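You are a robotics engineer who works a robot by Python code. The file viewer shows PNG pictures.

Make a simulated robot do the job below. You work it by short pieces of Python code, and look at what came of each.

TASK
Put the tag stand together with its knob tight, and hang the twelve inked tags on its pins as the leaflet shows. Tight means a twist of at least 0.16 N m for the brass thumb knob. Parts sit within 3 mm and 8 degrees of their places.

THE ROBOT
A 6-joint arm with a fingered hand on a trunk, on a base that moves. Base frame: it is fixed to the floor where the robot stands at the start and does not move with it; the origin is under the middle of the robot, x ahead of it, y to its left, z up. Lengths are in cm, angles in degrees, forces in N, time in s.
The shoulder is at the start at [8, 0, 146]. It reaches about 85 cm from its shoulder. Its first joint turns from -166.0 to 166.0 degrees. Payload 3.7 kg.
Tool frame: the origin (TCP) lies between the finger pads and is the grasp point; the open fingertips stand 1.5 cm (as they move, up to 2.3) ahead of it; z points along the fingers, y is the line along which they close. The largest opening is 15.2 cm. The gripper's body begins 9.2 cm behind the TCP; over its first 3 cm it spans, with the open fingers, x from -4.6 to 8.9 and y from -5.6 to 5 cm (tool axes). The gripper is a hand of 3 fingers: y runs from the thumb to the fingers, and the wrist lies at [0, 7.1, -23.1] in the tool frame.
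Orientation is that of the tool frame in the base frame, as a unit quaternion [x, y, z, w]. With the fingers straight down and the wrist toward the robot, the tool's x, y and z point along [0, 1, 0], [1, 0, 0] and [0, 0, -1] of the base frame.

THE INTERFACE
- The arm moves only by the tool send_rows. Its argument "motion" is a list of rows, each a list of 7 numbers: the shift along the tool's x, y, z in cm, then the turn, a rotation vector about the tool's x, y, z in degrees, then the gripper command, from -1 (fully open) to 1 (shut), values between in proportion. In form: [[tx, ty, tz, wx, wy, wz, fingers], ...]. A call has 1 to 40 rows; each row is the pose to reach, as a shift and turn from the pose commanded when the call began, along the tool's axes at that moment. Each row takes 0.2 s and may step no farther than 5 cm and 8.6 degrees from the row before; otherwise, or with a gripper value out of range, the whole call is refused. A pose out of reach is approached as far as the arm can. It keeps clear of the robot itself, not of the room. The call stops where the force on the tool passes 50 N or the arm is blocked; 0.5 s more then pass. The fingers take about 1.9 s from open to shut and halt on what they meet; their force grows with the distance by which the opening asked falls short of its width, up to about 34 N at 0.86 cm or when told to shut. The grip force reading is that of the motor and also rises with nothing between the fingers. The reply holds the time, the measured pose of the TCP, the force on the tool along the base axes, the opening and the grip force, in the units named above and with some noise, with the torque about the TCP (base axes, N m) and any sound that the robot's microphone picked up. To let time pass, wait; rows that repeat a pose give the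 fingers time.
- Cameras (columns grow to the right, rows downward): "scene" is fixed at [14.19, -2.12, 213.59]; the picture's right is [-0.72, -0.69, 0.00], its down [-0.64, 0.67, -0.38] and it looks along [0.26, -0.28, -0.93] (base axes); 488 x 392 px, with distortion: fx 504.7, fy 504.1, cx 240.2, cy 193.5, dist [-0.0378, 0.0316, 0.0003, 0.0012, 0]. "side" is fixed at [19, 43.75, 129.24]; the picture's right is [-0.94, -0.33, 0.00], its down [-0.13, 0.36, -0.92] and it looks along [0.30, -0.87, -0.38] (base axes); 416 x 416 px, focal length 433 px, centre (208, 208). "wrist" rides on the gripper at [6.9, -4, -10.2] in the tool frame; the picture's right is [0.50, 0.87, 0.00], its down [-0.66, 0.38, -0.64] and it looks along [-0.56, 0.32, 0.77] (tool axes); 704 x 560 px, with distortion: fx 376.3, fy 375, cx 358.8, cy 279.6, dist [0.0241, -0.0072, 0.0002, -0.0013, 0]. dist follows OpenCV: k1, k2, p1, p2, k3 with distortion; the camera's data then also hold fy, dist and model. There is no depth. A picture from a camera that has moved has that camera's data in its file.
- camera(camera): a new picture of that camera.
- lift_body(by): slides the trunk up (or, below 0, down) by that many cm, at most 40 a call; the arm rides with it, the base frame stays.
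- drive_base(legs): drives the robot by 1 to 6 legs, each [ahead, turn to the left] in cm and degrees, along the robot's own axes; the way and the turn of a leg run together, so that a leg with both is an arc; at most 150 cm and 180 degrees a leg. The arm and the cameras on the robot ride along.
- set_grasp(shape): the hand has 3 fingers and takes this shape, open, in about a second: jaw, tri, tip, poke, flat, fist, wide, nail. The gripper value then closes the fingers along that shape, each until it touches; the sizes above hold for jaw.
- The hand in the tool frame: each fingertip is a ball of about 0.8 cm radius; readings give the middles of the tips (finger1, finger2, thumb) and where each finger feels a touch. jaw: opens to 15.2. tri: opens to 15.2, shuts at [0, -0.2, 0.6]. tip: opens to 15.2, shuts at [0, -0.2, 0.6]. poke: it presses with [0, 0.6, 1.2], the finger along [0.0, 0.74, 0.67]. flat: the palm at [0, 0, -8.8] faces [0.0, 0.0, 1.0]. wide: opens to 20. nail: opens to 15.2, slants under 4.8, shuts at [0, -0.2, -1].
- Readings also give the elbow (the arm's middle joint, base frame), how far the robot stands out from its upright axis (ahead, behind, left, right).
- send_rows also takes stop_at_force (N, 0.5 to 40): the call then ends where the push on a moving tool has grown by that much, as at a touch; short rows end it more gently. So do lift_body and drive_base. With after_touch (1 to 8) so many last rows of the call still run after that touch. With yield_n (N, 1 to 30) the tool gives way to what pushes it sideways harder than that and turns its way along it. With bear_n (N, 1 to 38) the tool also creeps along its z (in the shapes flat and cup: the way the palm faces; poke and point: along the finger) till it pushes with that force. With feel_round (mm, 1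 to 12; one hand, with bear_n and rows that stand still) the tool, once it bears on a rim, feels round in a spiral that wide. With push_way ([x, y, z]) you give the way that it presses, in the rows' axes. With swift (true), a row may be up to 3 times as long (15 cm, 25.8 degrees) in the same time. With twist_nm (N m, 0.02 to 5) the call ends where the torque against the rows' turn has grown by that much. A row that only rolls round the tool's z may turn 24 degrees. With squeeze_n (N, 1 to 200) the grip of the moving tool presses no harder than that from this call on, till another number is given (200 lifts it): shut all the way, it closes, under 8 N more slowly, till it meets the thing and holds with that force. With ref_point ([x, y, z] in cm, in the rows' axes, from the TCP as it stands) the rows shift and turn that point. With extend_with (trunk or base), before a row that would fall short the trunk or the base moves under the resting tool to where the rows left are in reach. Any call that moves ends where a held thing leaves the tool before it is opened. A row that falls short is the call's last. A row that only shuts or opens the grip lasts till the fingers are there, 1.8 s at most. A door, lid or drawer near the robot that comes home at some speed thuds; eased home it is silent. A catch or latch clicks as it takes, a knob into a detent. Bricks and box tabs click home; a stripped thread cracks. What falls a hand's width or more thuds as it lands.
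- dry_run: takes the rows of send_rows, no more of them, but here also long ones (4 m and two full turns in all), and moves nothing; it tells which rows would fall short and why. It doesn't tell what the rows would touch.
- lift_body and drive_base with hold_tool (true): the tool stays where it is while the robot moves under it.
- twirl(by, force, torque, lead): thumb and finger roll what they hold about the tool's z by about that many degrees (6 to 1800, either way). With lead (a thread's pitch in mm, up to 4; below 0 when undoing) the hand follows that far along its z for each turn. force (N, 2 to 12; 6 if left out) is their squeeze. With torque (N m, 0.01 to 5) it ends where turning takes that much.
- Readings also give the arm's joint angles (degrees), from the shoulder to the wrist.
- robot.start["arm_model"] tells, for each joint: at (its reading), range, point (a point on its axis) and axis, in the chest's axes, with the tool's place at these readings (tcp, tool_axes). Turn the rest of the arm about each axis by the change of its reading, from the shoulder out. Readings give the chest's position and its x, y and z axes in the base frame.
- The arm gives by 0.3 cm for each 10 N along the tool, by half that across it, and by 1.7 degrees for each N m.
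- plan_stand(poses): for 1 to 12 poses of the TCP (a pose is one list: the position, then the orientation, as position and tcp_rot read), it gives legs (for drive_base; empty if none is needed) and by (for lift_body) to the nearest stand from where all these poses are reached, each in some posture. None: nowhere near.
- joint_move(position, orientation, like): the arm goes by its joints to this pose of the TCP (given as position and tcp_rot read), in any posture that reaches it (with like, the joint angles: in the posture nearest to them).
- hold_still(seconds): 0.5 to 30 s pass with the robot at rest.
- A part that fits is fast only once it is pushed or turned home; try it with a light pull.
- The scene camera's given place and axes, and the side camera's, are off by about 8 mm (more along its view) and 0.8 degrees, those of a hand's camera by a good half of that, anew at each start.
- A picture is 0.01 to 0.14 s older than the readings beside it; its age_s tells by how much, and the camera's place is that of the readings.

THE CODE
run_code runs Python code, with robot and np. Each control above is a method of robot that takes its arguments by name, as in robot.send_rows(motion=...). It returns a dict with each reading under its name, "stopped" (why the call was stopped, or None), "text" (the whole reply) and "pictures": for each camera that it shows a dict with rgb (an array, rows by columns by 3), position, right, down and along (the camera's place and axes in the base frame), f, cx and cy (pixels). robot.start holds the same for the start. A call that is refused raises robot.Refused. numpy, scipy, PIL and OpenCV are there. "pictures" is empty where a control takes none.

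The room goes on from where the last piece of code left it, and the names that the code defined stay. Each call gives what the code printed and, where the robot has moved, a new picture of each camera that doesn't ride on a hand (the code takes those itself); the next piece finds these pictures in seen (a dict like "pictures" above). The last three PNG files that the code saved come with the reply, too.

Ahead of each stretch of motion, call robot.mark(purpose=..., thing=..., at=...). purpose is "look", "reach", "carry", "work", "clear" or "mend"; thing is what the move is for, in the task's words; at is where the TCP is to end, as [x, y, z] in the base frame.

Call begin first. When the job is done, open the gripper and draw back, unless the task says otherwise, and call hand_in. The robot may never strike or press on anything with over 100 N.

Request:
begin()

```text
The code runs in /workdir/runs/start0.
time_s: 0.0
position: [14.76, -47.73, 103.16]
tcp_rot: [0.708, 0.707, 0.0, 0.0]
contact_force: [-0.2, 0.5, -1.0]
moment: [-0.02, 0.0, 0.03]
opening: 15.2
grasp_force: 0.1
shape: jaw
fingertips: [[7.33, 4.19, 0.56], [-7.25, 4.19, 0.56], [-0.09, -8.39, 0.67]]
joint angles: [73.8, 38.0, 0.0, 70.5, -42.7, -114.4, -90.1]
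elbow: [14.7, -22.82, 121.47]
trunk travel left (down, up): [-82.1, 1.9]
robot x, y, heading: [0.01, 0.46, -0.1]
stands out: [27.3, 26.8, 30.4, 56.3]
chest position: [-0.01, 0.0, 145.96]
chest axes: [[1.0, 0.0, 0.0], [0.0, 1.0, 0.0002], [0.0, -0.0002, 1.0]]
at 0 s; pictures: scene, side
```

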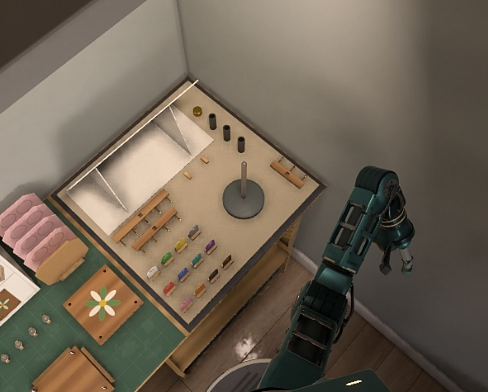

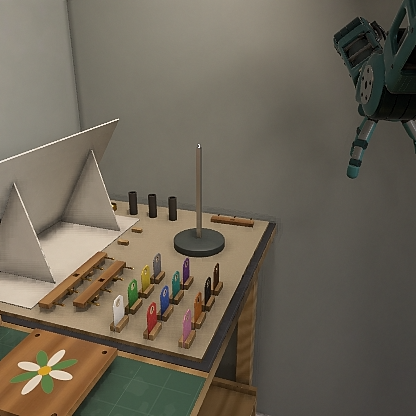

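```python
import numpy as np, cv2
from PIL import Image
s=robot.start
for k,v in s.items():
    if k!='pictures': print(k, v)
for k,p in s['pictures'].items():
    print(k,{a:b for a,b in p.items() if a!='rgb'}, p['rgb'].shape)
def save(im,name,scale=1,crop=None):
    if crop: im=im[crop[1]:crop[3],crop[0]:crop[2]]
    im=cv2.resize(im,None,fx=scale,fy=scale,interpolation=cv2.INTER_CUBIC)
    Image.fromarray(im).save(name)
save(s['pictures']['scene']['rgb'],'a.png',4,(40,60,340,340))
save(s['pictures']['side']['rgb'],'b.png',4,(0,100,300,380))
w=robot.camera(camera='wrist')
print(w.keys())
```

```text
stopped None
text time_s: 0.0
position: [14.76, -47.73, 103.16]
tcp_rot: [0.708, 0.707, 0.0, 0.0]
contact_force: [-0.2, 0.5, -1.0]
moment: [-0.02, 0.0, 0.03]
opening: 15.2
grasp_force: 0.1
shape: jaw
fingertips: [[7.33, 4.19, 0.56], [-7.25, 4.19, 0.56], [-0.09, -8.39, 0.67]]
joint angles: [73.8, 38.0, 0.0, 70.5, -42.7, -114.4, -90.1]
elbow: [14.7, -22.82, 121.47]
trunk travel left (down, up): [-82.1, 1.9]
robot x, y, heading: [0.01, 0.46, -0.1]
stands out: [27.3, 26.8, 30.4, 56.3]
chest position: [-0.01, 0.0, 145.96]
chest axes: [[1.0, 0.0, 0.0], [0.0, 1.0, 0.0002], [0.0, -0.0002, 1.0]]
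time_s 0.0
position [14.76, -47.73, 103.16]
tcp_rot [0.708, 0.707, 0.0, 0.0]
contact_force [-0.2, 0.5, -1.0]
moment [-0.02, 0.0, 0.03]
opening 15.2
grasp_force 0.1
shape jaw
fingertips [[7.33, 4.19, 0.56], [-7.25, 4.19, 0.56], [-0.09, -8.39, 0.67]]
joint angles [73.8, 38.0, 0.0, 70.5, -42.7, -114.4, -90.1]
elbow [14.7, -22.82, 121.47]
trunk travel left (down, up) [-82.1, 1.9]
robot x, y, heading [0.01, 0.46, -0.1]
stands out [27.3, 26.8, 30.4, 56.3]
chest position [-0.01, 0.0, 145.96]
chest axes [[1.0, 0.0, 0.0], [0.0, 1.0, 0.0002], [0.0, -0.0002, 1.0]]
arm_model {'at': [73.81, 38.0, 0.0, 70.47, -42.66, -114.37, -90.06], 'range': [[-164.0, 164.0], [-66.0, 124.0], [0.0, 0.0], [2.0, 147.0], [-164.0, 164.0], [-115.0, 55.0], [-172.0, 172.0]], 'point': [[8.0, 0.03, 9.83], [8.0, 0.02, 0.01], [9.76, -6.03, -8.06], [14.63, -22.81, -24.73], [17.15, -31.51, -25.4], [21.86, -47.72, -19.76], [17.36, -47.72, -25.12]], 'axis': [[0.0, -0.0002, -1.0], [-0.9604, -0.2787, 0.0001], [0.0, 0.0, 0.0], [-0.9604, -0.2787, 0.0001], [0.2644, -0.9109, 0.3169], [-0.7661, 0.0012, 0.6427], [-0.6427, -0.0001, -0.7661]], 'slides': [False, False, False, False, False, False, False], 'tcp': [14.79, -47.72, -42.82], 'tool_axes': [[0.0001, 1.0, -0.0002], [1.0, -0.0001, 0.0001], [0.0001, -0.0002, -1.0]]}
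scene {'position': array([ 14.19,  -2.12, 213.59]), 'right': array([-0.7248, -0.689 ,  0.    ]), 'down': array([-0.6374,  0.6704, -0.3798]), 'along': array([ 0.2617, -0.2753, -0.9251]), 'f': 504.7, 'cx': 240.2, 'cy': 193.5, 'fy': 504.1, 'dist': array([-0.0378,  0.0316,  0.0003,  0.0012,  0.    ]), 'model': 'radial', 'age_s': 0.035} (392, 488, 3)
wrist {'position': array([ 10.81, -40.71, 113.31]), 'right': array([ 8.663e-01,  4.996e-01, -6.000e-04]), 'down': array([ 0.3825, -0.6626,  0.6439]), 'along': array([ 0.3213, -0.558 , -0.7651]), 'f': 376.3, 'cx': 358.8, 'cy': 279.6, 'fy': 375.0, 'dist': array([ 0.0241, -0.0072,  0.0002, -0.0013,  0.    ]), 'model': 'radial', 'age_s': 0.046} (560, 704, 3)
side {'position': array([ 19.  ,  43.75, 129.24]), 'right': array([-0.944 , -0.3299,  0.    ]), 'down': array([-0.1268,  0.3629, -0.9232]), 'along': array([ 0.3046, -0.8715, -0.3844]), 'f': 433.3, 'cx': 208.0, 'cy': 208.0, 'age_s': 0.052} (416, 416, 3)
dict_keys(['stopped', 'text', 'taken', 'pictures'])
at 0 s; pictures: a.png, b.png
```

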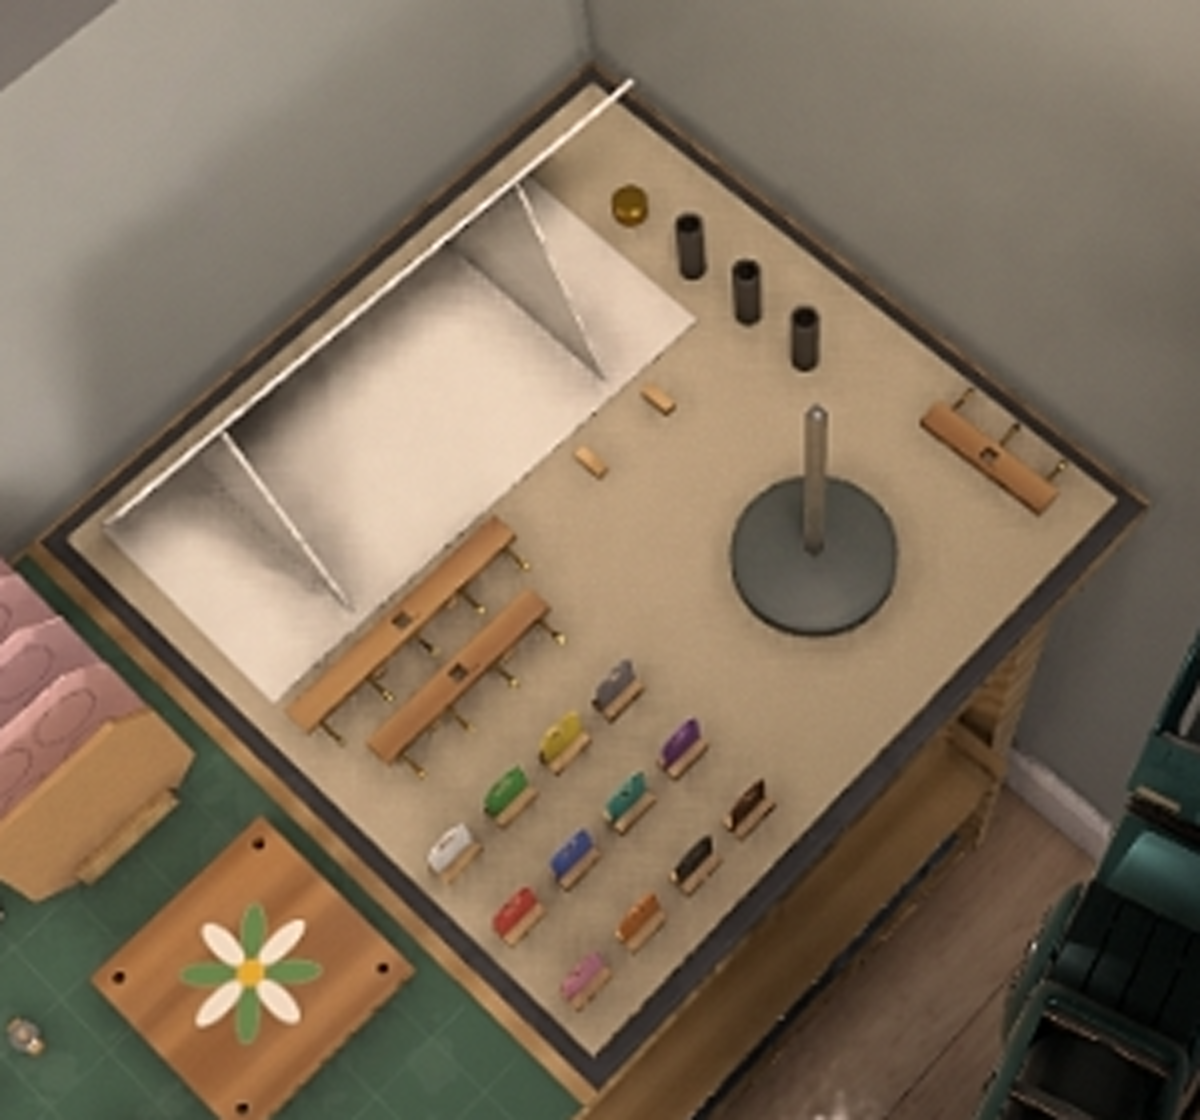

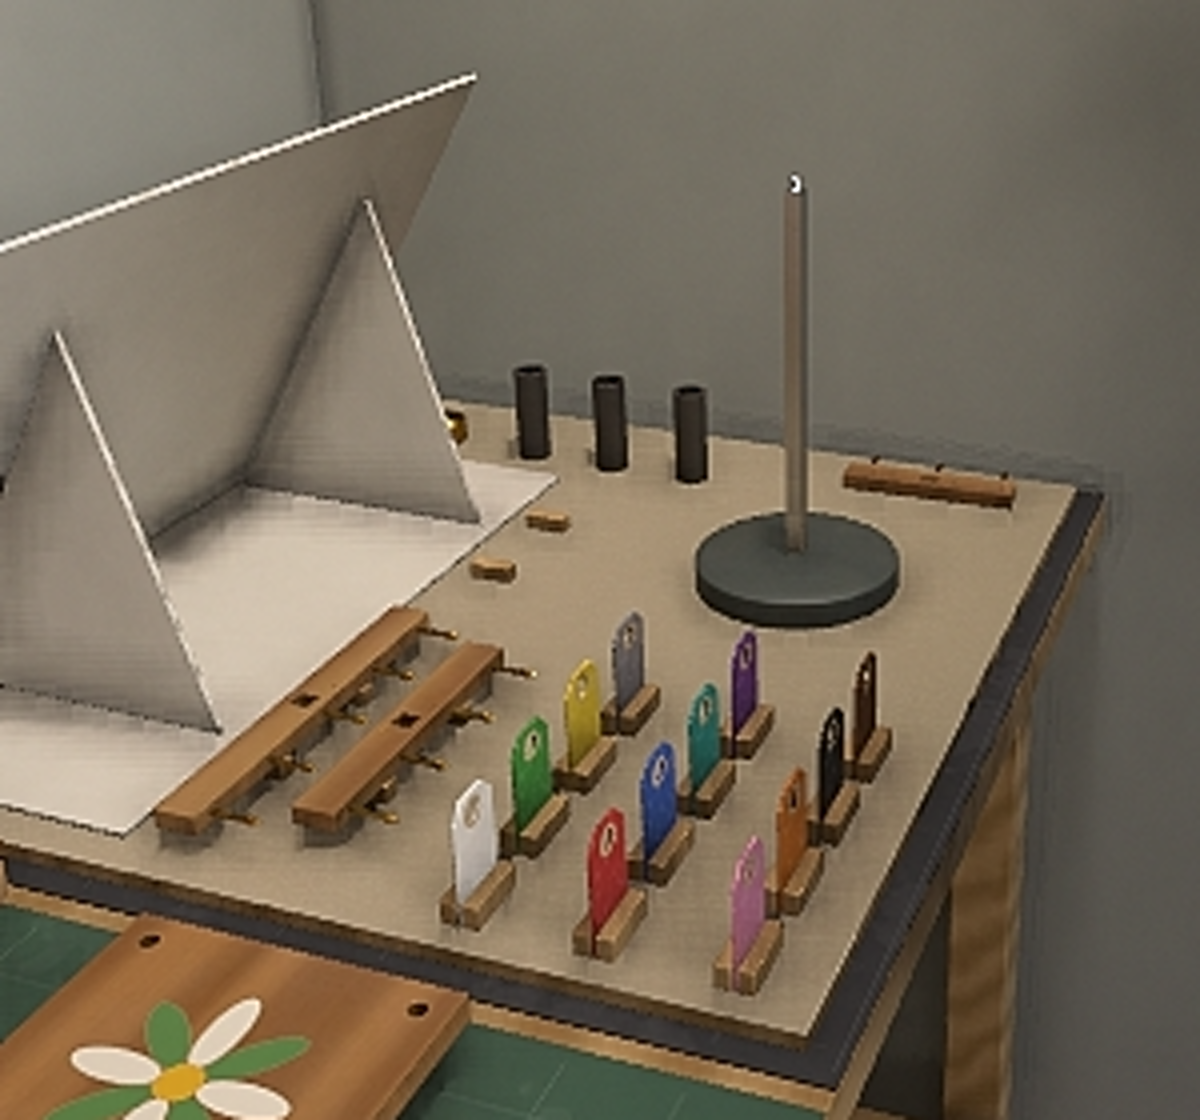

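```python
from scipy.spatial.transform import Rotation as R
def cam(p):
    K=np.array([[p['f'],0,p['cx']],[0,p.get('fy',p['f']),p['cy']],[0,0,1.]])
    d=np.array(p.get('dist',np.zeros(5)),float)
    M=np.array([p['right'],p['down'],p['along']],float)
    return K,d,M,np.array(p['position'],float)
def ray(p,uv):
    K,d,M,o=cam(p)
    x=cv2.undistortPoints(np.array([[uv]],float),K,d)[0,0]
    v=M.T@np.array([x[0],x[1],1]); return o,v/np.linalg.norm(v)
def proj(p,P):
    K,d,M,o=cam(p)
    P=np.atleast_2d(np.array(P,float))
    q=(P-o)@M.T
    return cv2.projectPoints(q,np.zeros(3),np.zeros(3),K,d)[0][:,0]
def onz(p,uv,z):
    o,v=ray(p,uv); return o+v*(z-o[2])/v[2]
def tri(*obs):
    A=np.zeros((3,3));b=np.zeros(3);rs=[]
    for p,uv in obs:
        o,v=ray(p,uv);Q=np.eye(3)-np.outer(v,v);A+=Q;b+=Q@o;rs.append((o,v))
    X=np.linalg.solve(A,b)
    return X,[round(float(np.linalg.norm(np.cross(X-o,v))),2) for o,v in rs]
S0=s['pictures']['scene'];D0=s['pictures']['side']
a=lambda u,v:((u+.5)/4-.5+40,(v+.5)/4-.5+60)
b=lambda u,v:((u+.5)/4-.5,(v+.5)/4-.5+100)
pts={'posttop':((817,411),(795,180)),'basetop':((814,548),(797,549)),'sl1':((689,221),(531,370)),'sl2':((746,267),(608,380)),'sl3':((805,314),(690,390)),
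'mat_near_left':((597,1057),(808,1035)),'mat_near_right':((1117,498),(1075,487)),'easel top right':((633,82),(476,76)),'easel base corner':((696,319),(557,479)),'easel base corner2':((277,703),(124,833)),
'strut top':((519,185),(367,200)),'strut top2':((225,432),(57,333)),'strutbot':((603,379),(481,522)),'strutbot2':((349,608),(220,733)),
'hole5':((402,620),(306,700)),'hole4':((458,671),(406,720)),'hole3':((989,454),(930,477)),'blk1':((658,398),(548,518)),'blk2':((591,461),(493,566)),'knob':((630,203),(452,420))}
for k,(p,q) in pts.items():
    X,e=tri((S0,a(*p)),(D0,b(*q)));print(k,X.round(1),e)
save(w['pictures']['wrist']['rgb'],'w.png')
```

```text
posttop [ 49.9 -40.3 106.3] [0.56, 0.56]
basetop [ 50.  -40.3  84.6] [0.56, 0.56]
sl1 [ 72.6 -51.   89. ] [0.61, 0.61]
sl2 [ 67.1 -51.2  89. ] [0.61, 0.61]
sl3 [ 61.4 -51.4  88.9] [0.55, 0.55]
mat_near_left [36.7 -6.  81.9] [0.65, 0.65]
mat_near_right [ 37.6 -58.5  82.6] [0.49, 0.49]
easel top right [ 73.  -47.9 108.9] [0.68, 0.68]
easel base corner [ 69.3 -47.9  83. ] [0.73, 0.73]
easel base corner2 [69.4 -7.1 82.9] [0.88, 0.88]
strut top [ 76.  -39.8 103. ] [0.73, 0.73]
strut top2 [ 76.4 -15.4 102.9] [0.77, 0.77]
strutbot [ 70.4 -39.6  83.4] [0.55, 0.55]
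strutbot2 [ 70.7 -15.2  83. ] [0.65, 0.65]
hole5 [ 66.8 -16.9  84.6] [0.66, 0.66]
hole4 [ 61.3 -17.1  84.5] [0.63, 0.63]
hole3 [ 46.2 -54.3  83.9] [0.53, 0.53]
blk1 [ 66.5 -41.2  83.6] [0.68, 0.68]
blk2 [ 66.4 -34.4  83.6] [0.69, 0.69]
knob [ 78.9 -50.8  84.7] [0.59, 0.59]
at 0 s; pictures: w.png
```

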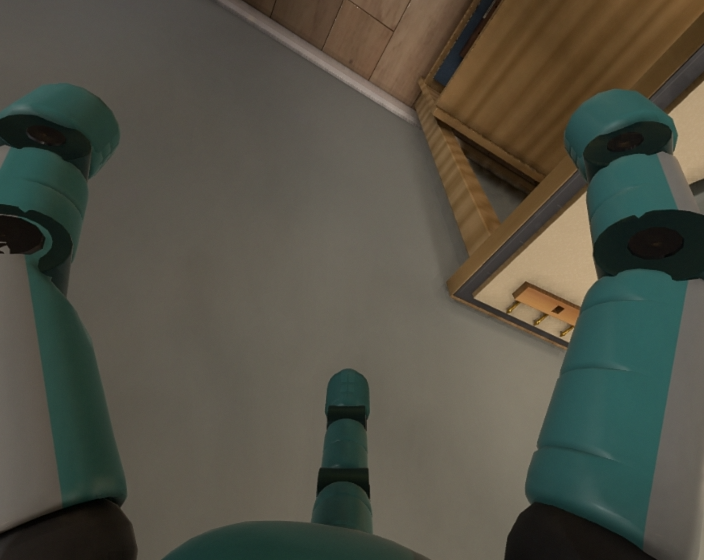

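```python
W0=w['pictures']['wrist']
for k,uv in {'far right corner':(593,64),'near right':(1149,504),'near left':(597,1088),'far left':(32,548),'mat far right':(594,86),'mat far left':(68,540),'easel base far left':(106,526)}.items():
    print(k,onz(S0,a(*uv),82.3).round(1))
print('table corner',tri((S0,a(1149,504)),(D0,b(1107,493)),(W0,(448,282))))
# wall/floor
for uv in [(300,262),(352,308),(400,348),(487,420-29)]:
    print(uv,onz(S0,uv,0).round(1))
for uv in [(230,12),(410,120)]:
    print('w',uv,onz(W0,uv,0).round(1))
print('wall corner', tri((S0,(187,40)),(D0,(70,40)))) 
o,v=ray(S0,(185,20));o2,v2=ray(S0,(188,72)); o3,v3=ray(D0,(67,5)); o4,v4=ray(D0,(80,130))
n1=np.cross(v,v2);n2=np.cross(v3,v4)
for z in (85,120):
    print(np.linalg.solve(np.array([n1[:2],n2[:2]]),[n1@o-n1[2]*z,n2@o3-n2[2]*z]))
save(S0['rgb'],'a.png',2.5)
save(D0['rgb'],'b.png',2.5)
```

```text
far right corner [ 90.6 -58.8  82.3]
near right [ 35.2 -59.9  82.3]
near left [34.7 -4.8 82.3]
far left [90.1 -3.1 82.3]
mat far right [ 89.1 -57.4  82.3]
mat far left [88.7 -5.2 82.3]
easel base far left [87.6 -7.7 82.3]
table corner (array([ 35.35958252, -60.6080558 ,  80.55284074]), [0.12, 1.38, 1.49])
(300, 262) [ 33.7 -60.2   0. ]
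(352, 308) [  4.8 -60.3   0. ]
(400, 348) [-19.7 -61.1   0. ]
(487, 391) [-54.8 -71.6   0. ]
w (230, 12) [-11.5 -64.8   0. ]
w (410, 120) [ 41.  -63.5   0. ]
wall corner (array([ 76.7535853 , -44.28162718, 125.60960709]), [4.8, 4.8])
[ 98.57127793 -66.1455513 ]
[102.82805644 -72.66180727]
at 0 s; pictures: a.png, b.png
```

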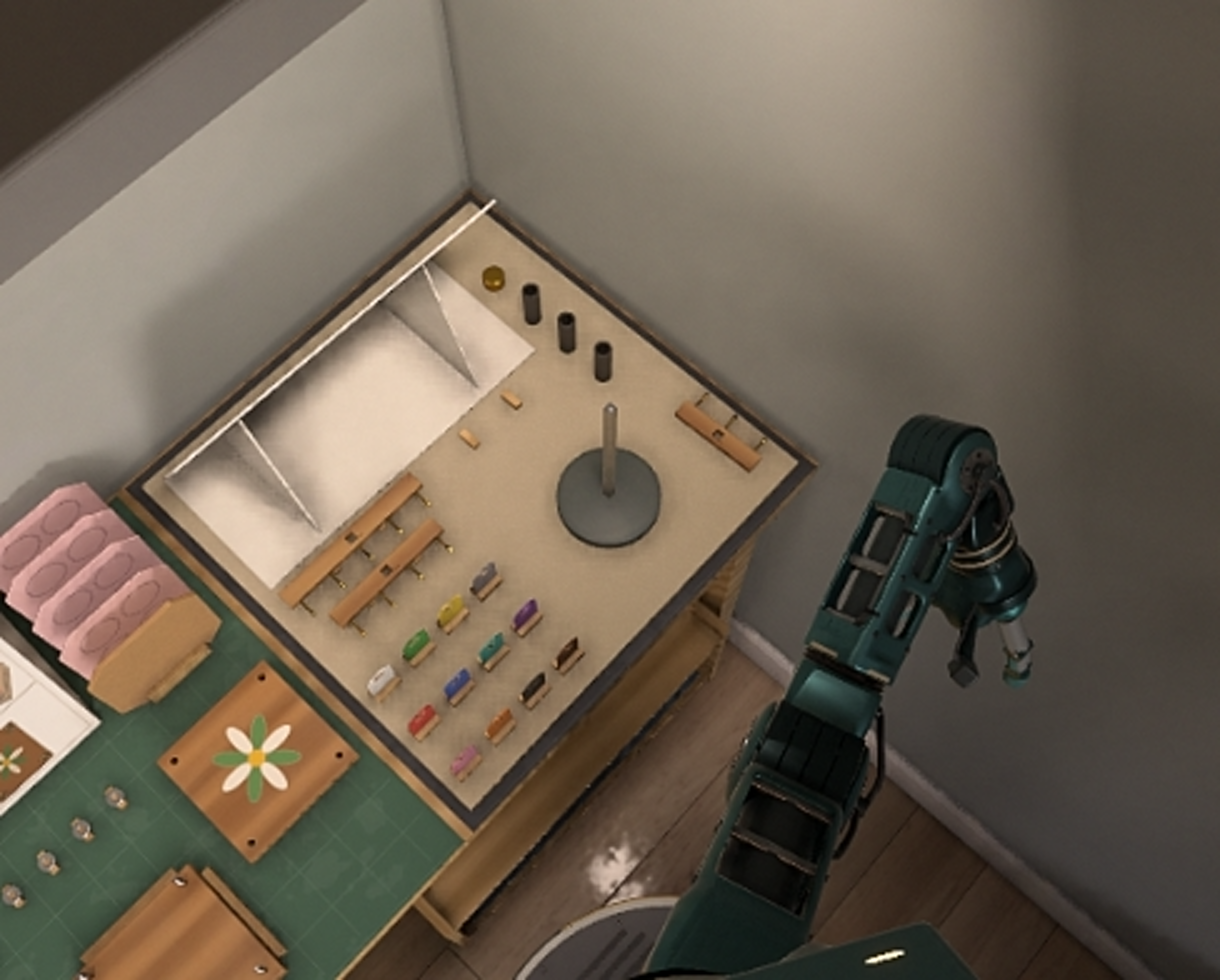

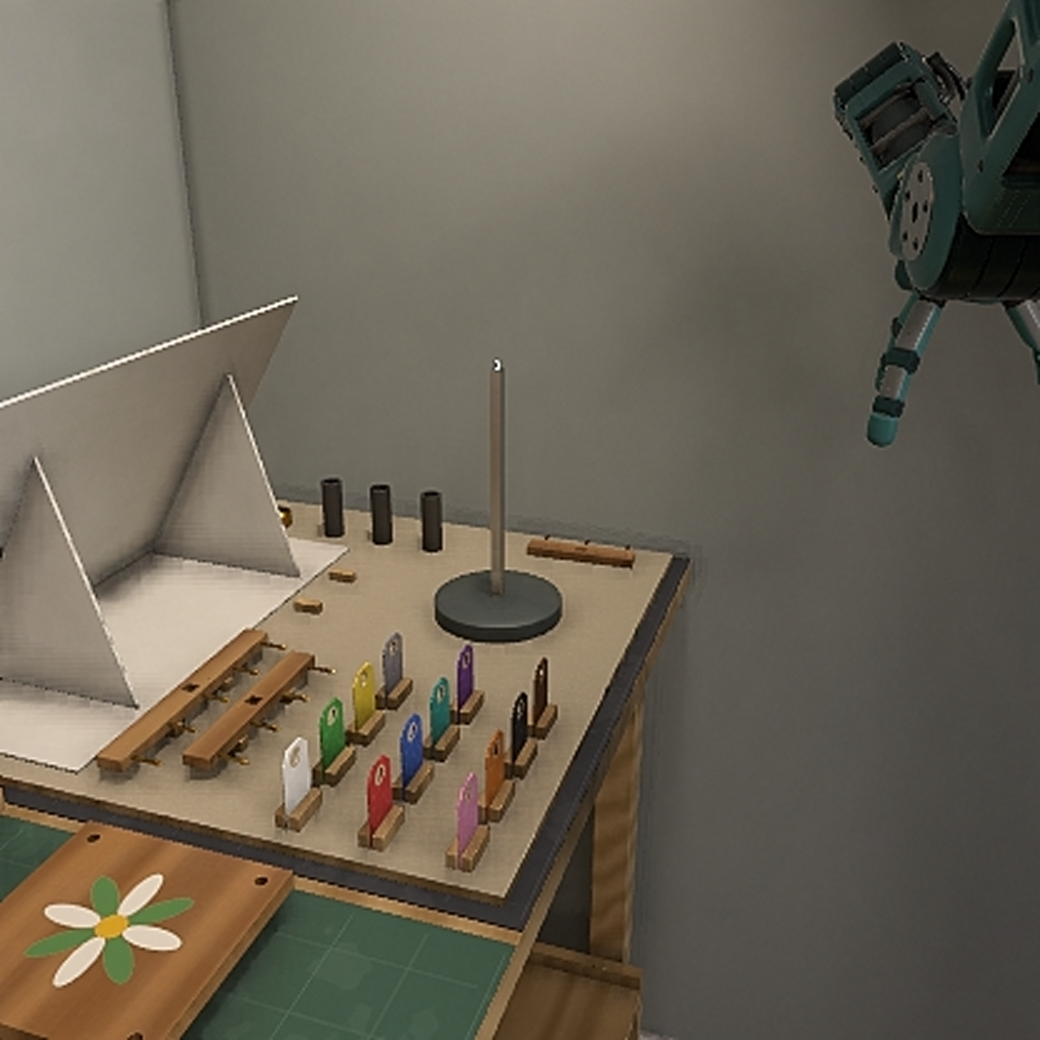

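```python
for uv in [(0,113),(146,0),(0,72),(90,0)]:
    o,v=ray(S0,uv); print(uv,(o+v*(92-o[0])/v[0]).round(1))
AM=s['arm_model']
Q0=np.array(AM['at']);JP=np.array(AM['point']);JA=np.array(AM['axis']);RNG=np.array(AM['range'])
TCP0=np.array(AM['tcp']);TA0=np.array(AM['tool_axes']).T
IDX=[0,1,3,4,5,6]
def rotm(ax,ang):
    ax=ax/np.linalg.norm(ax);K=np.array([[0,-ax[2],ax[1]],[ax[2],0,-ax[0]],[-ax[1],ax[0],0]])
    return np.eye(3)+np.sin(ang)*K+(1-np.cos(ang))*K@K
def fk(q,full=False):
    Rm=np.eye(3);t=np.zeros(3);ps=[];axs=[]
    for i in IDX:
        ps.append(Rm@JP[i]+t);axs.append(Rm@JA[i])
        r=rotm(JA[i],np.radians(q[i]-Q0[i]))
        t=t+Rm@(JP[i]-r@JP[i]);Rm=Rm@r
    if full: return Rm@TCP0+t,Rm@TA0,np.array(ps),np.array(axs)
    return Rm@TCP0+t,Rm@TA0
def ik(p,Rt,q0,iters=60):
    q=np.array(q0,float)
    for it in range(iters):
        pp,RR,ps,axs=fk(q,True)
        e=np.r_[p-pp,20*R.from_matrix(Rt@RR.T).as_rotvec()]
        if np.linalg.norm(e)<0.01: break
        J=np.r_[np.cross(axs,pp-ps).T,20*axs.T]
        dq=J.T@np.linalg.solve(J@J.T+1.0*np.eye(6),e)
        m=np.abs(dq).max()
        if m>0.4:dq*=0.4/m
        q[IDX]+=np.degrees(dq);q=np.clip(q,RNG[:,0],RNG[:,1])
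    return q,np.linalg.norm(e)
pp,RR,ps,axs=fk(Q0,True)
print(ps.round(1),axs.round(2))
z=np.zeros(7);pp,RR,ps,axs=fk(z,True);print(pp.round(1),RR.round(2),ps.round(1),axs.round(2),sep='\n')
print([m for m in dir(robot) if not m.startswith('_')])
```

```text
(0, 113) [ 92.   -7.8 119.3]
(146, 0) [ 92.  -51.  119.6]
(0, 72) [ 92.  -13.  128.9]
(90, 0) [ 92.  -37.3 130.2]
[[  8.    0.    9.8]
 [  8.    0.    0. ]
 [ 14.6 -22.8 -24.7]
 [ 17.2 -31.5 -25.4]
 [ 21.9 -47.7 -19.8]
 [ 17.4 -47.7 -25.1]] [[ 0.   -0.   -1.  ]
 [-0.96 -0.28  0.  ]
 [-0.96 -0.28  0.  ]
 [ 0.26 -0.91  0.32]
 [-0.77  0.    0.64]
 [-0.64 -0.   -0.77]]
[ 17.4   0.  -82.5]
[[ 0.    0.77  0.64]
 [ 1.   -0.   -0.  ]
 [-0.    0.64 -0.77]]
[[  8.    0.    9.8]
 [  8.    0.    0. ]
 [ 11.5   0.  -34.1]
 [  8.    0.  -42.5]
 [  8.    0.  -60.3]
 [  8.    0.  -67.3]]
[[ 0. -0. -1.]
 [-0. -1.  0.]
 [-0. -1.  0.]
 [-0. -0. -1.]
 [-0. -1.  0.]
 [-0. -0. -1.]]
['Refused', 'start']
at 0 s; pictures: none, as the robot has not moved
```

```python
CH=np.array([-0.01,0,145.96])
def overlay(p,pts,sc=2.5,circ=None,col=(255,255,0),im=None):
    if im is None: im=cv2.resize(p['rgb'],None,fx=sc,fy=sc,interpolation=cv2.INTER_CUBIC)
    uv=(proj(p,pts)+.5)*sc-.5
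    for i,u in enumerate(uv):
        if np.abs(u).max()>5000: continue
        cv2.circle(im,tuple(int(round(x)) for x in u),2,col,-1)
        if circ:
            d=(np.array(pts[i])-p['position'])@p['along']
            cv2.circle(im,tuple(int(round(x)) for x in u),int(circ*p['f']/d*sc),col,1)
    return im
pp,RR,ps,axs=fk(Q0,True)
pts=list(ps+CH)+[pp+CH+RR@np.array(v) for v in ([0,0,-14.6],[0,0,-9.2],[6.9,-4,-10.2])]
im=overlay(S0,pts,circ=5)
tips=[pp+CH+RR@np.array(v) for v in s['fingertips']]
im=overlay(S0,tips,circ=.8,im=im,col=(255,0,0))
th=np.radians(np.arange(0,360,6))
for z,c in((30,(0,255,0)),(15,(0,128,255))):
    im=overlay(S0,np.c_[27*np.cos(th),27*np.sin(th),z+0*th],im=im,col=c)
Image.fromarray(im).save('a.png')
im=overlay(D0,pts,circ=5);im=overlay(D0,tips,circ=.8,im=im,col=(255,0,0));Image.fromarray(im).save('b.png')
im=overlay(W0,tips,sc=1.5,circ=.8,col=(255,0,0));Image.fromarray(im).save('w.png')
```

```text
at 0 s; pictures: a.png, b.png, w.png
```

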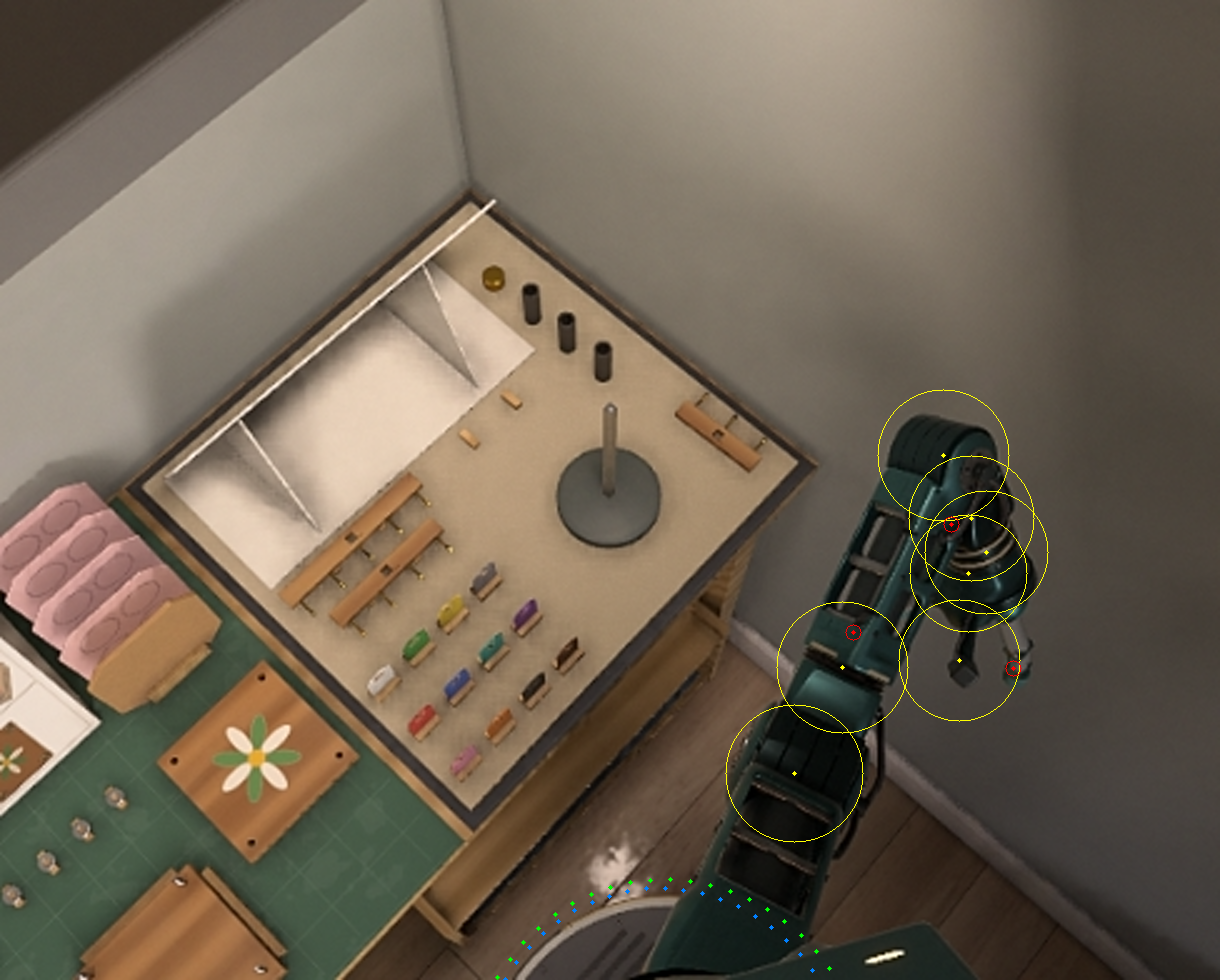

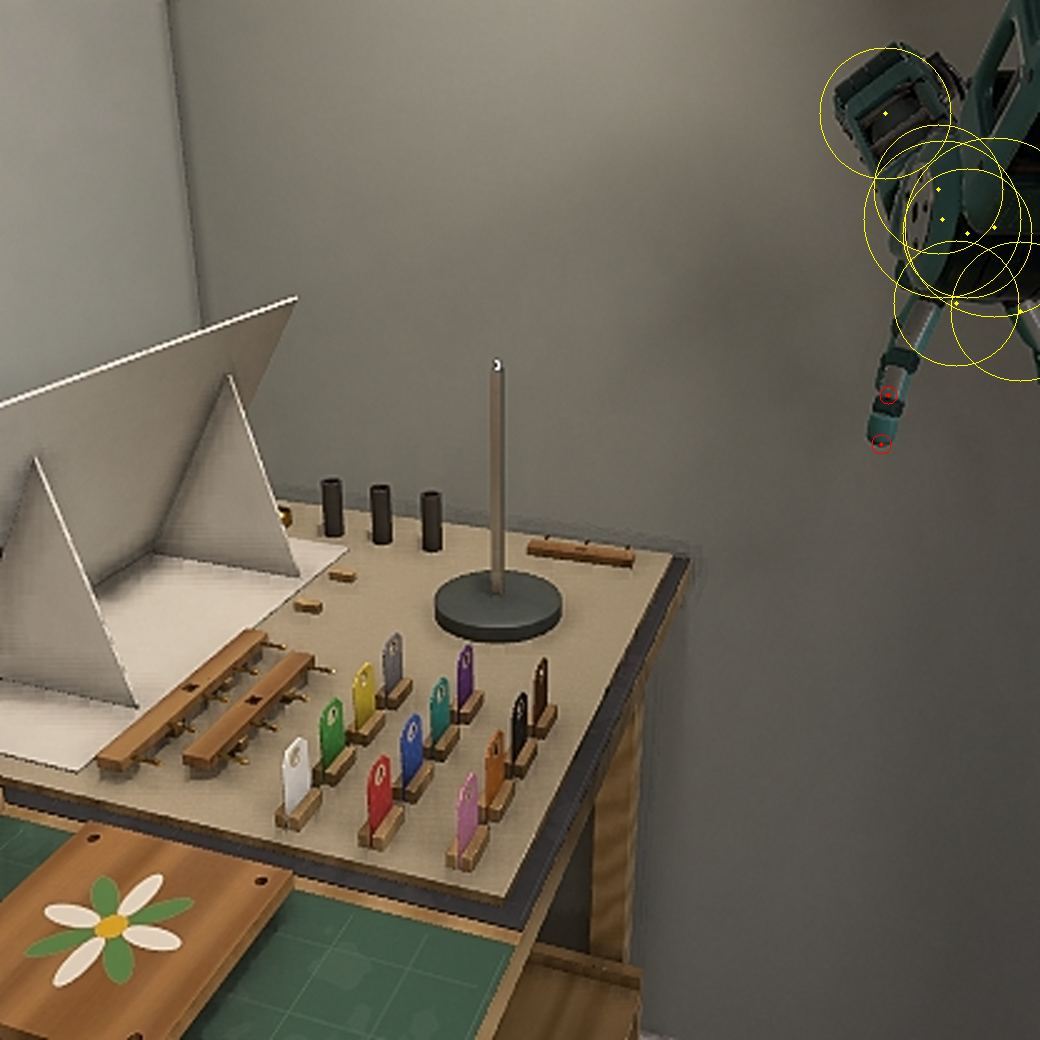

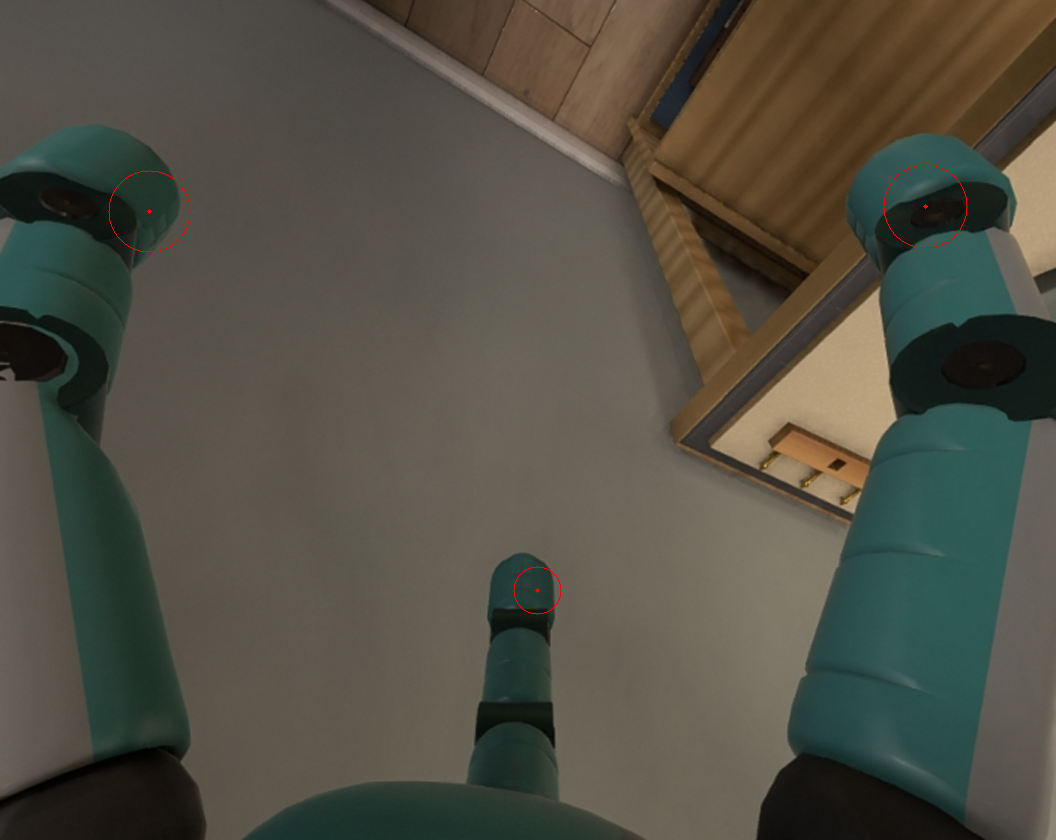

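```python
def bearing(p,uv):
    o,v=ray(p,uv); return o[:2],v[:2]/np.linalg.norm(v[:2])
c=lambda u,v:((u+.5)/2.5-.5,(v+.5)/2.5-.5)
for us in [c(443,20),c(455,100),c(466,175)]:
    o1,v1=bearing(S0,us)
    for ud in [c(170,10),c(185,160),c(200,315)]:
        o2,v2=bearing(D0,ud)
        t=np.linalg.solve(np.c_[v1,-v2],o2-o1);print((o1+t[0]*v1).round(1),end=' ')
    print()
tg={'white':((450,838),(477,781)),'green':((505,780),(535,716)),'yellow':((560,725),(586,660)),'grey':((614,673),(633,613)),'red':((515,900),(612,808)),'blue':((571,842),(663,742)),'teal':((626,785),(709,683)),'purple':((680,731),(750,630)),'pink':((583,965),(754,837)),'orange':((638,906),(798,768)),'black':((692,848),(836,708)),'brown':((746,791),(871,653))}
for k,(p,q) in tg.items():
    X,e=tri((S0,a(*p)),(D0,b(*q)));print(k,X.round(1),e)
for k,uv,z in [('b5',(297,722),84.6),('b5',(505,525),84.6),('b4',(379,750),84.5),('b4',(540,598),84.5),('b3',(930,412),83.9),('b3',(1047,497),83.9)]:
    print(k,onz(S0,a(*uv),z).round(1))
# averaged pictures
def avg(cn,n=8):
    ps=[robot.camera(camera=cn)['pictures'][cn] for _ in range(n)]
    p=dict(ps[0]);p['rgb']=np.mean([x['rgb'] for x in ps],0).round().astype(np.uint8);return p
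S0=avg('scene');D0=avg('side');W0=avg('wrist',4)
save(D0['rgb'],'b.png',7,(95,245,235,355))
save(W0['rgb'],'w.png',7,(440,260,600,360))
save(S0['rgb'],'a.png',7,(170,90,330,230))
```

```text
[ 94.4 -61.5] [ 94.9 -61.9] [ 95.7 -62.5] 
[ 94.2 -61.3] [ 94.7 -61.7] [ 95.5 -62.3] 
[ 94. -61.] [ 94.5 -61.3] [ 95.2 -61.9] 
white [52.2 -8.7 88.4] [0.71, 0.71]
green [ 52.3 -13.8  88.5] [0.63, 0.63]
yellow [ 52.4 -18.8  88.6] [0.61, 0.61]
grey [ 52.3 -23.7  88.6] [0.57, 0.57]
red [46.3 -8.9 88.3] [0.6, 0.6]
blue [ 46.3 -14.   88.4] [0.56, 0.56]
teal [ 46.4 -19.   88.4] [0.51, 0.51]
purple [ 46.4 -23.9  88.6] [0.5, 0.5]
pink [40.2 -9.1 88.2] [0.55, 0.55]
orange [ 40.3 -14.1  88.3] [0.48, 0.48]
black [ 40.4 -19.   88.3] [0.42, 0.42]
brown [ 40.4 -24.1  88.4] [0.38, 0.38]
b5 [65.9 -7.5 84.6]
b5 [ 66.2 -26.9  84.6]
b4 [ 60.5 -10.   84.5]
b4 [ 60.5 -24.8  84.5]
b3 [ 50.8 -53.9  83.9]
b3 [ 40.5 -54.6  83.9]
at 0 s; pictures: b.png, w.png, a.png
```

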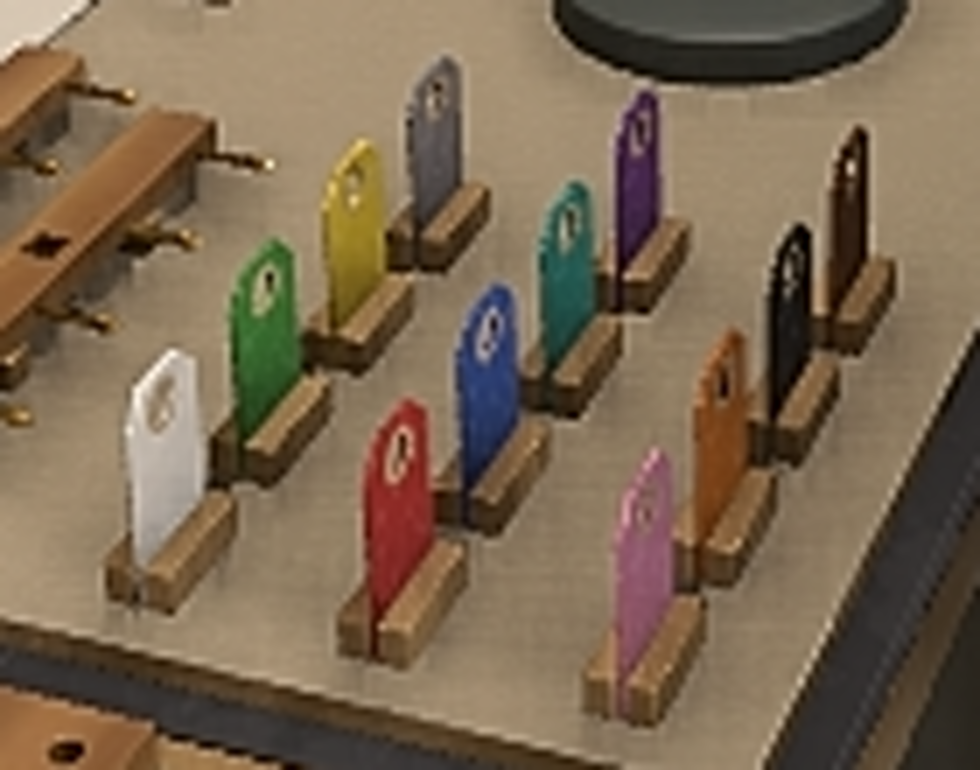

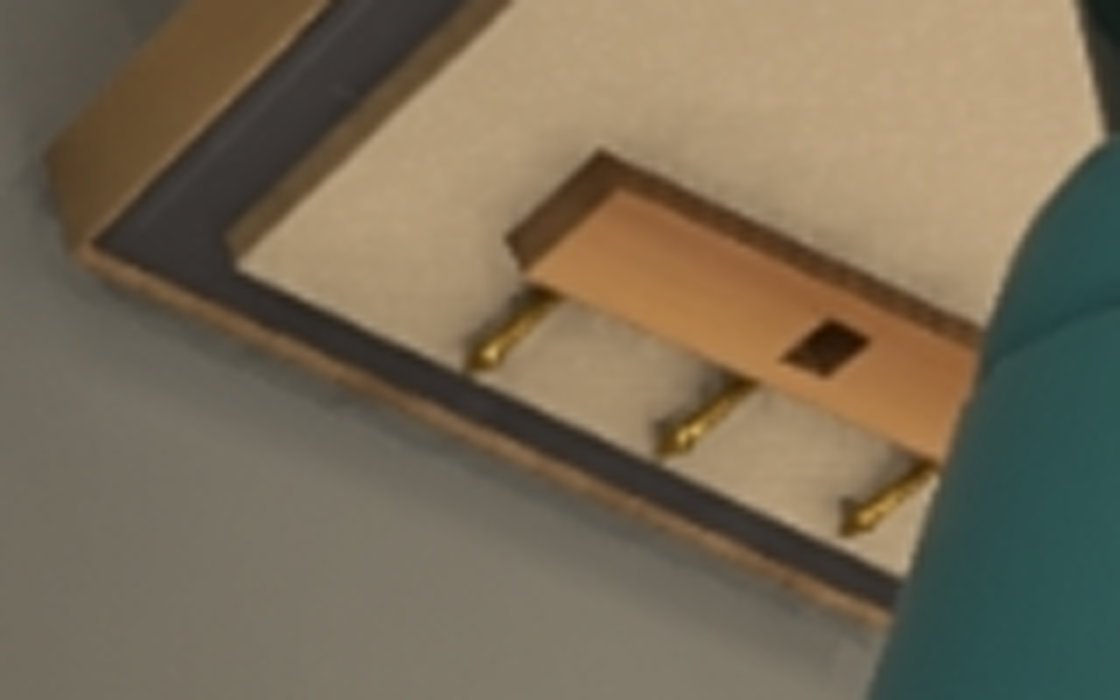

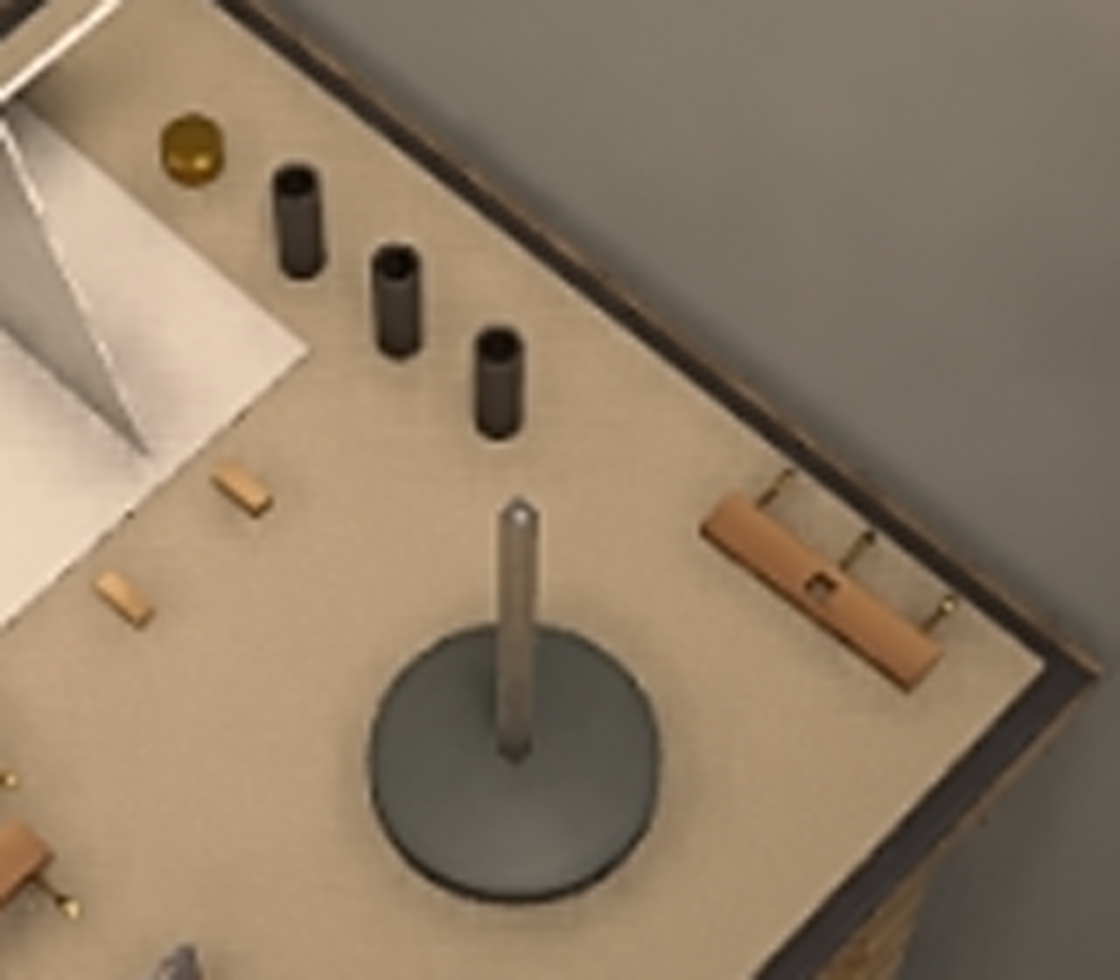

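```python
def Rz(d): return R.from_euler('z',d,degrees=True).as_matrix()
def seg(a_,b_,n): return np.linspace(a_,b_,n)
def spheres(q,base,h,r_tip=3.0):
    pp,RR,ps,axs=fk(q,True);B=Rz(base[2]);o=np.array([base[0],base[1],h])
    T=lambda v:pp+np.array(v)@RR.T
    P=[seg(ps[1],ps[2],7),seg(ps[2],ps[4],7)[1:],seg(ps[4],T([0,0,-14.6]),3)[1:],T([[0,0,-12.5]]),T([[7.4,-4.3,-10.7],[4,-2.3,-12]])]
    Rr=[[5.5]*7,[4.7,4.5,4.3,4.2,4.2,4.2],[4,4],[5.0],[1.7,1.5]]
    for an in (30,150,270):
        d=np.array([np.cos(np.radians(an)),np.sin(np.radians(an)),0])
        P.append(T(seg(d*3.6+[0,0,-9],d*r_tip+[0,0,0.4],5)));Rr.append([1.3,1.3,1.2,1.1,0.9])
    return np.vstack(P)@B.T+o,np.concatenate(Rr)
def dbox(P,c,hs,Rb=np.eye(3)):
    q=np.abs((P-c)@Rb)-hs
    return np.linalg.norm(np.maximum(q,0),axis=1)+np.minimum(q.max(1),0)
ang=np.arctan2(87.6-73,109-82.5)
RE=R.from_euler('y',-ang).as_matrix()
def clear(P,r,stand=True,det=False):
    d={'wall':P[:,1]+61.5,'easel':dbox(P,np.array([80.3,-27.6,95.75]),np.array([.2,20.4,15.2]),RE),
       'post':dbox(P,np.array([50,-40.3,95]),np.array([.6,.6,11.7])),
       'table':dbox(P,np.array([62.7,0,41.2]),np.array([28,62,41.2]))+0.5,
       'fwall':dbox(P,np.array([100,0,60]),np.array([6,100,60]))}
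    if stand: d['bars']=np.minimum.reduce([dbox(P,np.array([49,-40.3,z]),np.array([2.3,l,.5])) for z,l in((91.3,10),(98.4,7.6),(105.5,5.4))])
    if det: return {k:(round(float((v-r).min()),1),int((v-r).argmin())) for k,v in d.items()}
    return min((v-r).min() for v in d.values())
def toolR(az,tilt,roll):
    # tool z leans by tilt from straight down toward azimuth az; roll = azimuth of tool y when tilt is 0
    y=np.array([np.cos(np.radians(roll)),np.sin(np.radians(roll)),0]);z=np.array([0,0,-1.]);M=np.c_[np.cross(y,z),y,z]
    ax=np.array([np.sin(np.radians(az)),-np.cos(np.radians(az)),0])
    return rotm(ax,np.radians(tilt))@M
LU=np.linalg.norm(JP[3]-JP[1]);LF=np.linalg.norm(JP[5]-JP[3])
WT=TA0.T@(JP[5]-TCP0)
Z0=np.zeros(7);_,RZ0,PZ,AZ=fk(Z0,True)
A1=np.degrees(np.arctan2(PZ[2][0]-PZ[1][0],-(PZ[2][2]-PZ[1][2])));A2=np.degrees(np.arctan2(PZ[4][0]-PZ[2][0],-(PZ[4][2]-PZ[2][2])))
def aik(p,Rt,base,h):
    B=Rz(base[2]);p=B.T@(np.array(p)-[base[0],base[1],h]);Rt=B.T@Rt
    wv=p+Rt@WT-[8,0,0];out=[]
    d=np.linalg.norm(wv)
    if d>LU+LF or d<abs(LU-LF): return out
    for sg in (1,-1):
        q=np.zeros(7);q[0]=(-np.degrees(np.arctan2(sg*wv[1],sg*wv[0])))
        el=np.degrees(np.arctan2(sg*np.hypot(wv[0],wv[1]),-wv[2]))
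        al=np.degrees(np.arccos((LU*LU+d*d-LF*LF)/(2*LU*d)));be=np.degrees(np.arccos((LF*LF+d*d-LU*LU)/(2*LF*d)))
        q[1]=el-al-A1;q[3]=el+be-A2-q[1]
        M=(Rz(-q[0])@R.from_euler('y',-(q[1]+q[3]),degrees=True).as_matrix()).T@Rt@RZ0.T
        e=R.from_matrix(M).as_euler('ZYZ',degrees=True)
        for f in (0,1):
            qq=q.copy()
            qq[4:]=[-e[0],-e[1],-e[2]] if f==0 else [-e[0]+180,e[1],-e[2]+180]
            qq=(qq+180)%360-180
            if np.all(qq>=RNG[:,0]-1e-6) and np.all(qq<=RNG[:,1]+1e-6): out.append(qq)
    return out
print(aik(s['position'],R.from_quat(s['tcp_rot']).as_matrix(),(0,0,0),145.96))
import time,warnings;warnings.filterwarnings('ignore')
t=time.time()
rng=np.random.default_rng(0)
from scipy.optimize import minimize
def kcost(x,base,tilt):
    sol=aik([79,-50.9,84.3],toolR(x[0],tilt,x[1]),base,x[2])
    if not sol or x[2]>147.5: return 50
    return -max(clear(*spheres(q,base,x[2])) for q in sol)
for base in [(5,-30,-15),(5,-20,-20),(5,-10,-25)]:
  for tilt in (15,30,45):
    X=np.c_[rng.uniform(-60,120,300),rng.uniform(90,270,300),rng.uniform(95,135,300)]
    cs=[kcost(x,base,tilt) for x in X];x=X[np.argmin(cs)]
    r=minimize(kcost,x,args=(base,tilt),method='Nelder-Mead',options={'maxfev':150})
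    print(base,tilt,r.x.round(0),round(-r.fun,1))
print(time.time()-t)
```

```text
[array([  73.84271747,   38.01424601,    0.        ,   70.52178736,
        -42.67871634, -114.46335081,  -90.09511381])]
(5, -30, -15) 15 [  1. 207. 113.] -1.6
(5, -30, -15) 30 [ 23. 197. 121.] -0.3
(5, -30, -15) 45 [  2. 178. 119.] -1.3
(5, -20, -20) 15 [-35. 139. 108.] -1.9
(5, -20, -20) 30 [-50. 103. 112.] -0.3
(5, -20, -20) 45 [-56. 117. 119.] -0.1
(5, -10, -25) 15 [  3. 174. 121.] -50.0
(5, -10, -25) 30 [-46. 132. 110.] 0.0
(5, -10, -25) 45 [-54. 126. 109.] 0.2
8.853577852249146
at 0 s; pictures: none, as the robot has not moved
```

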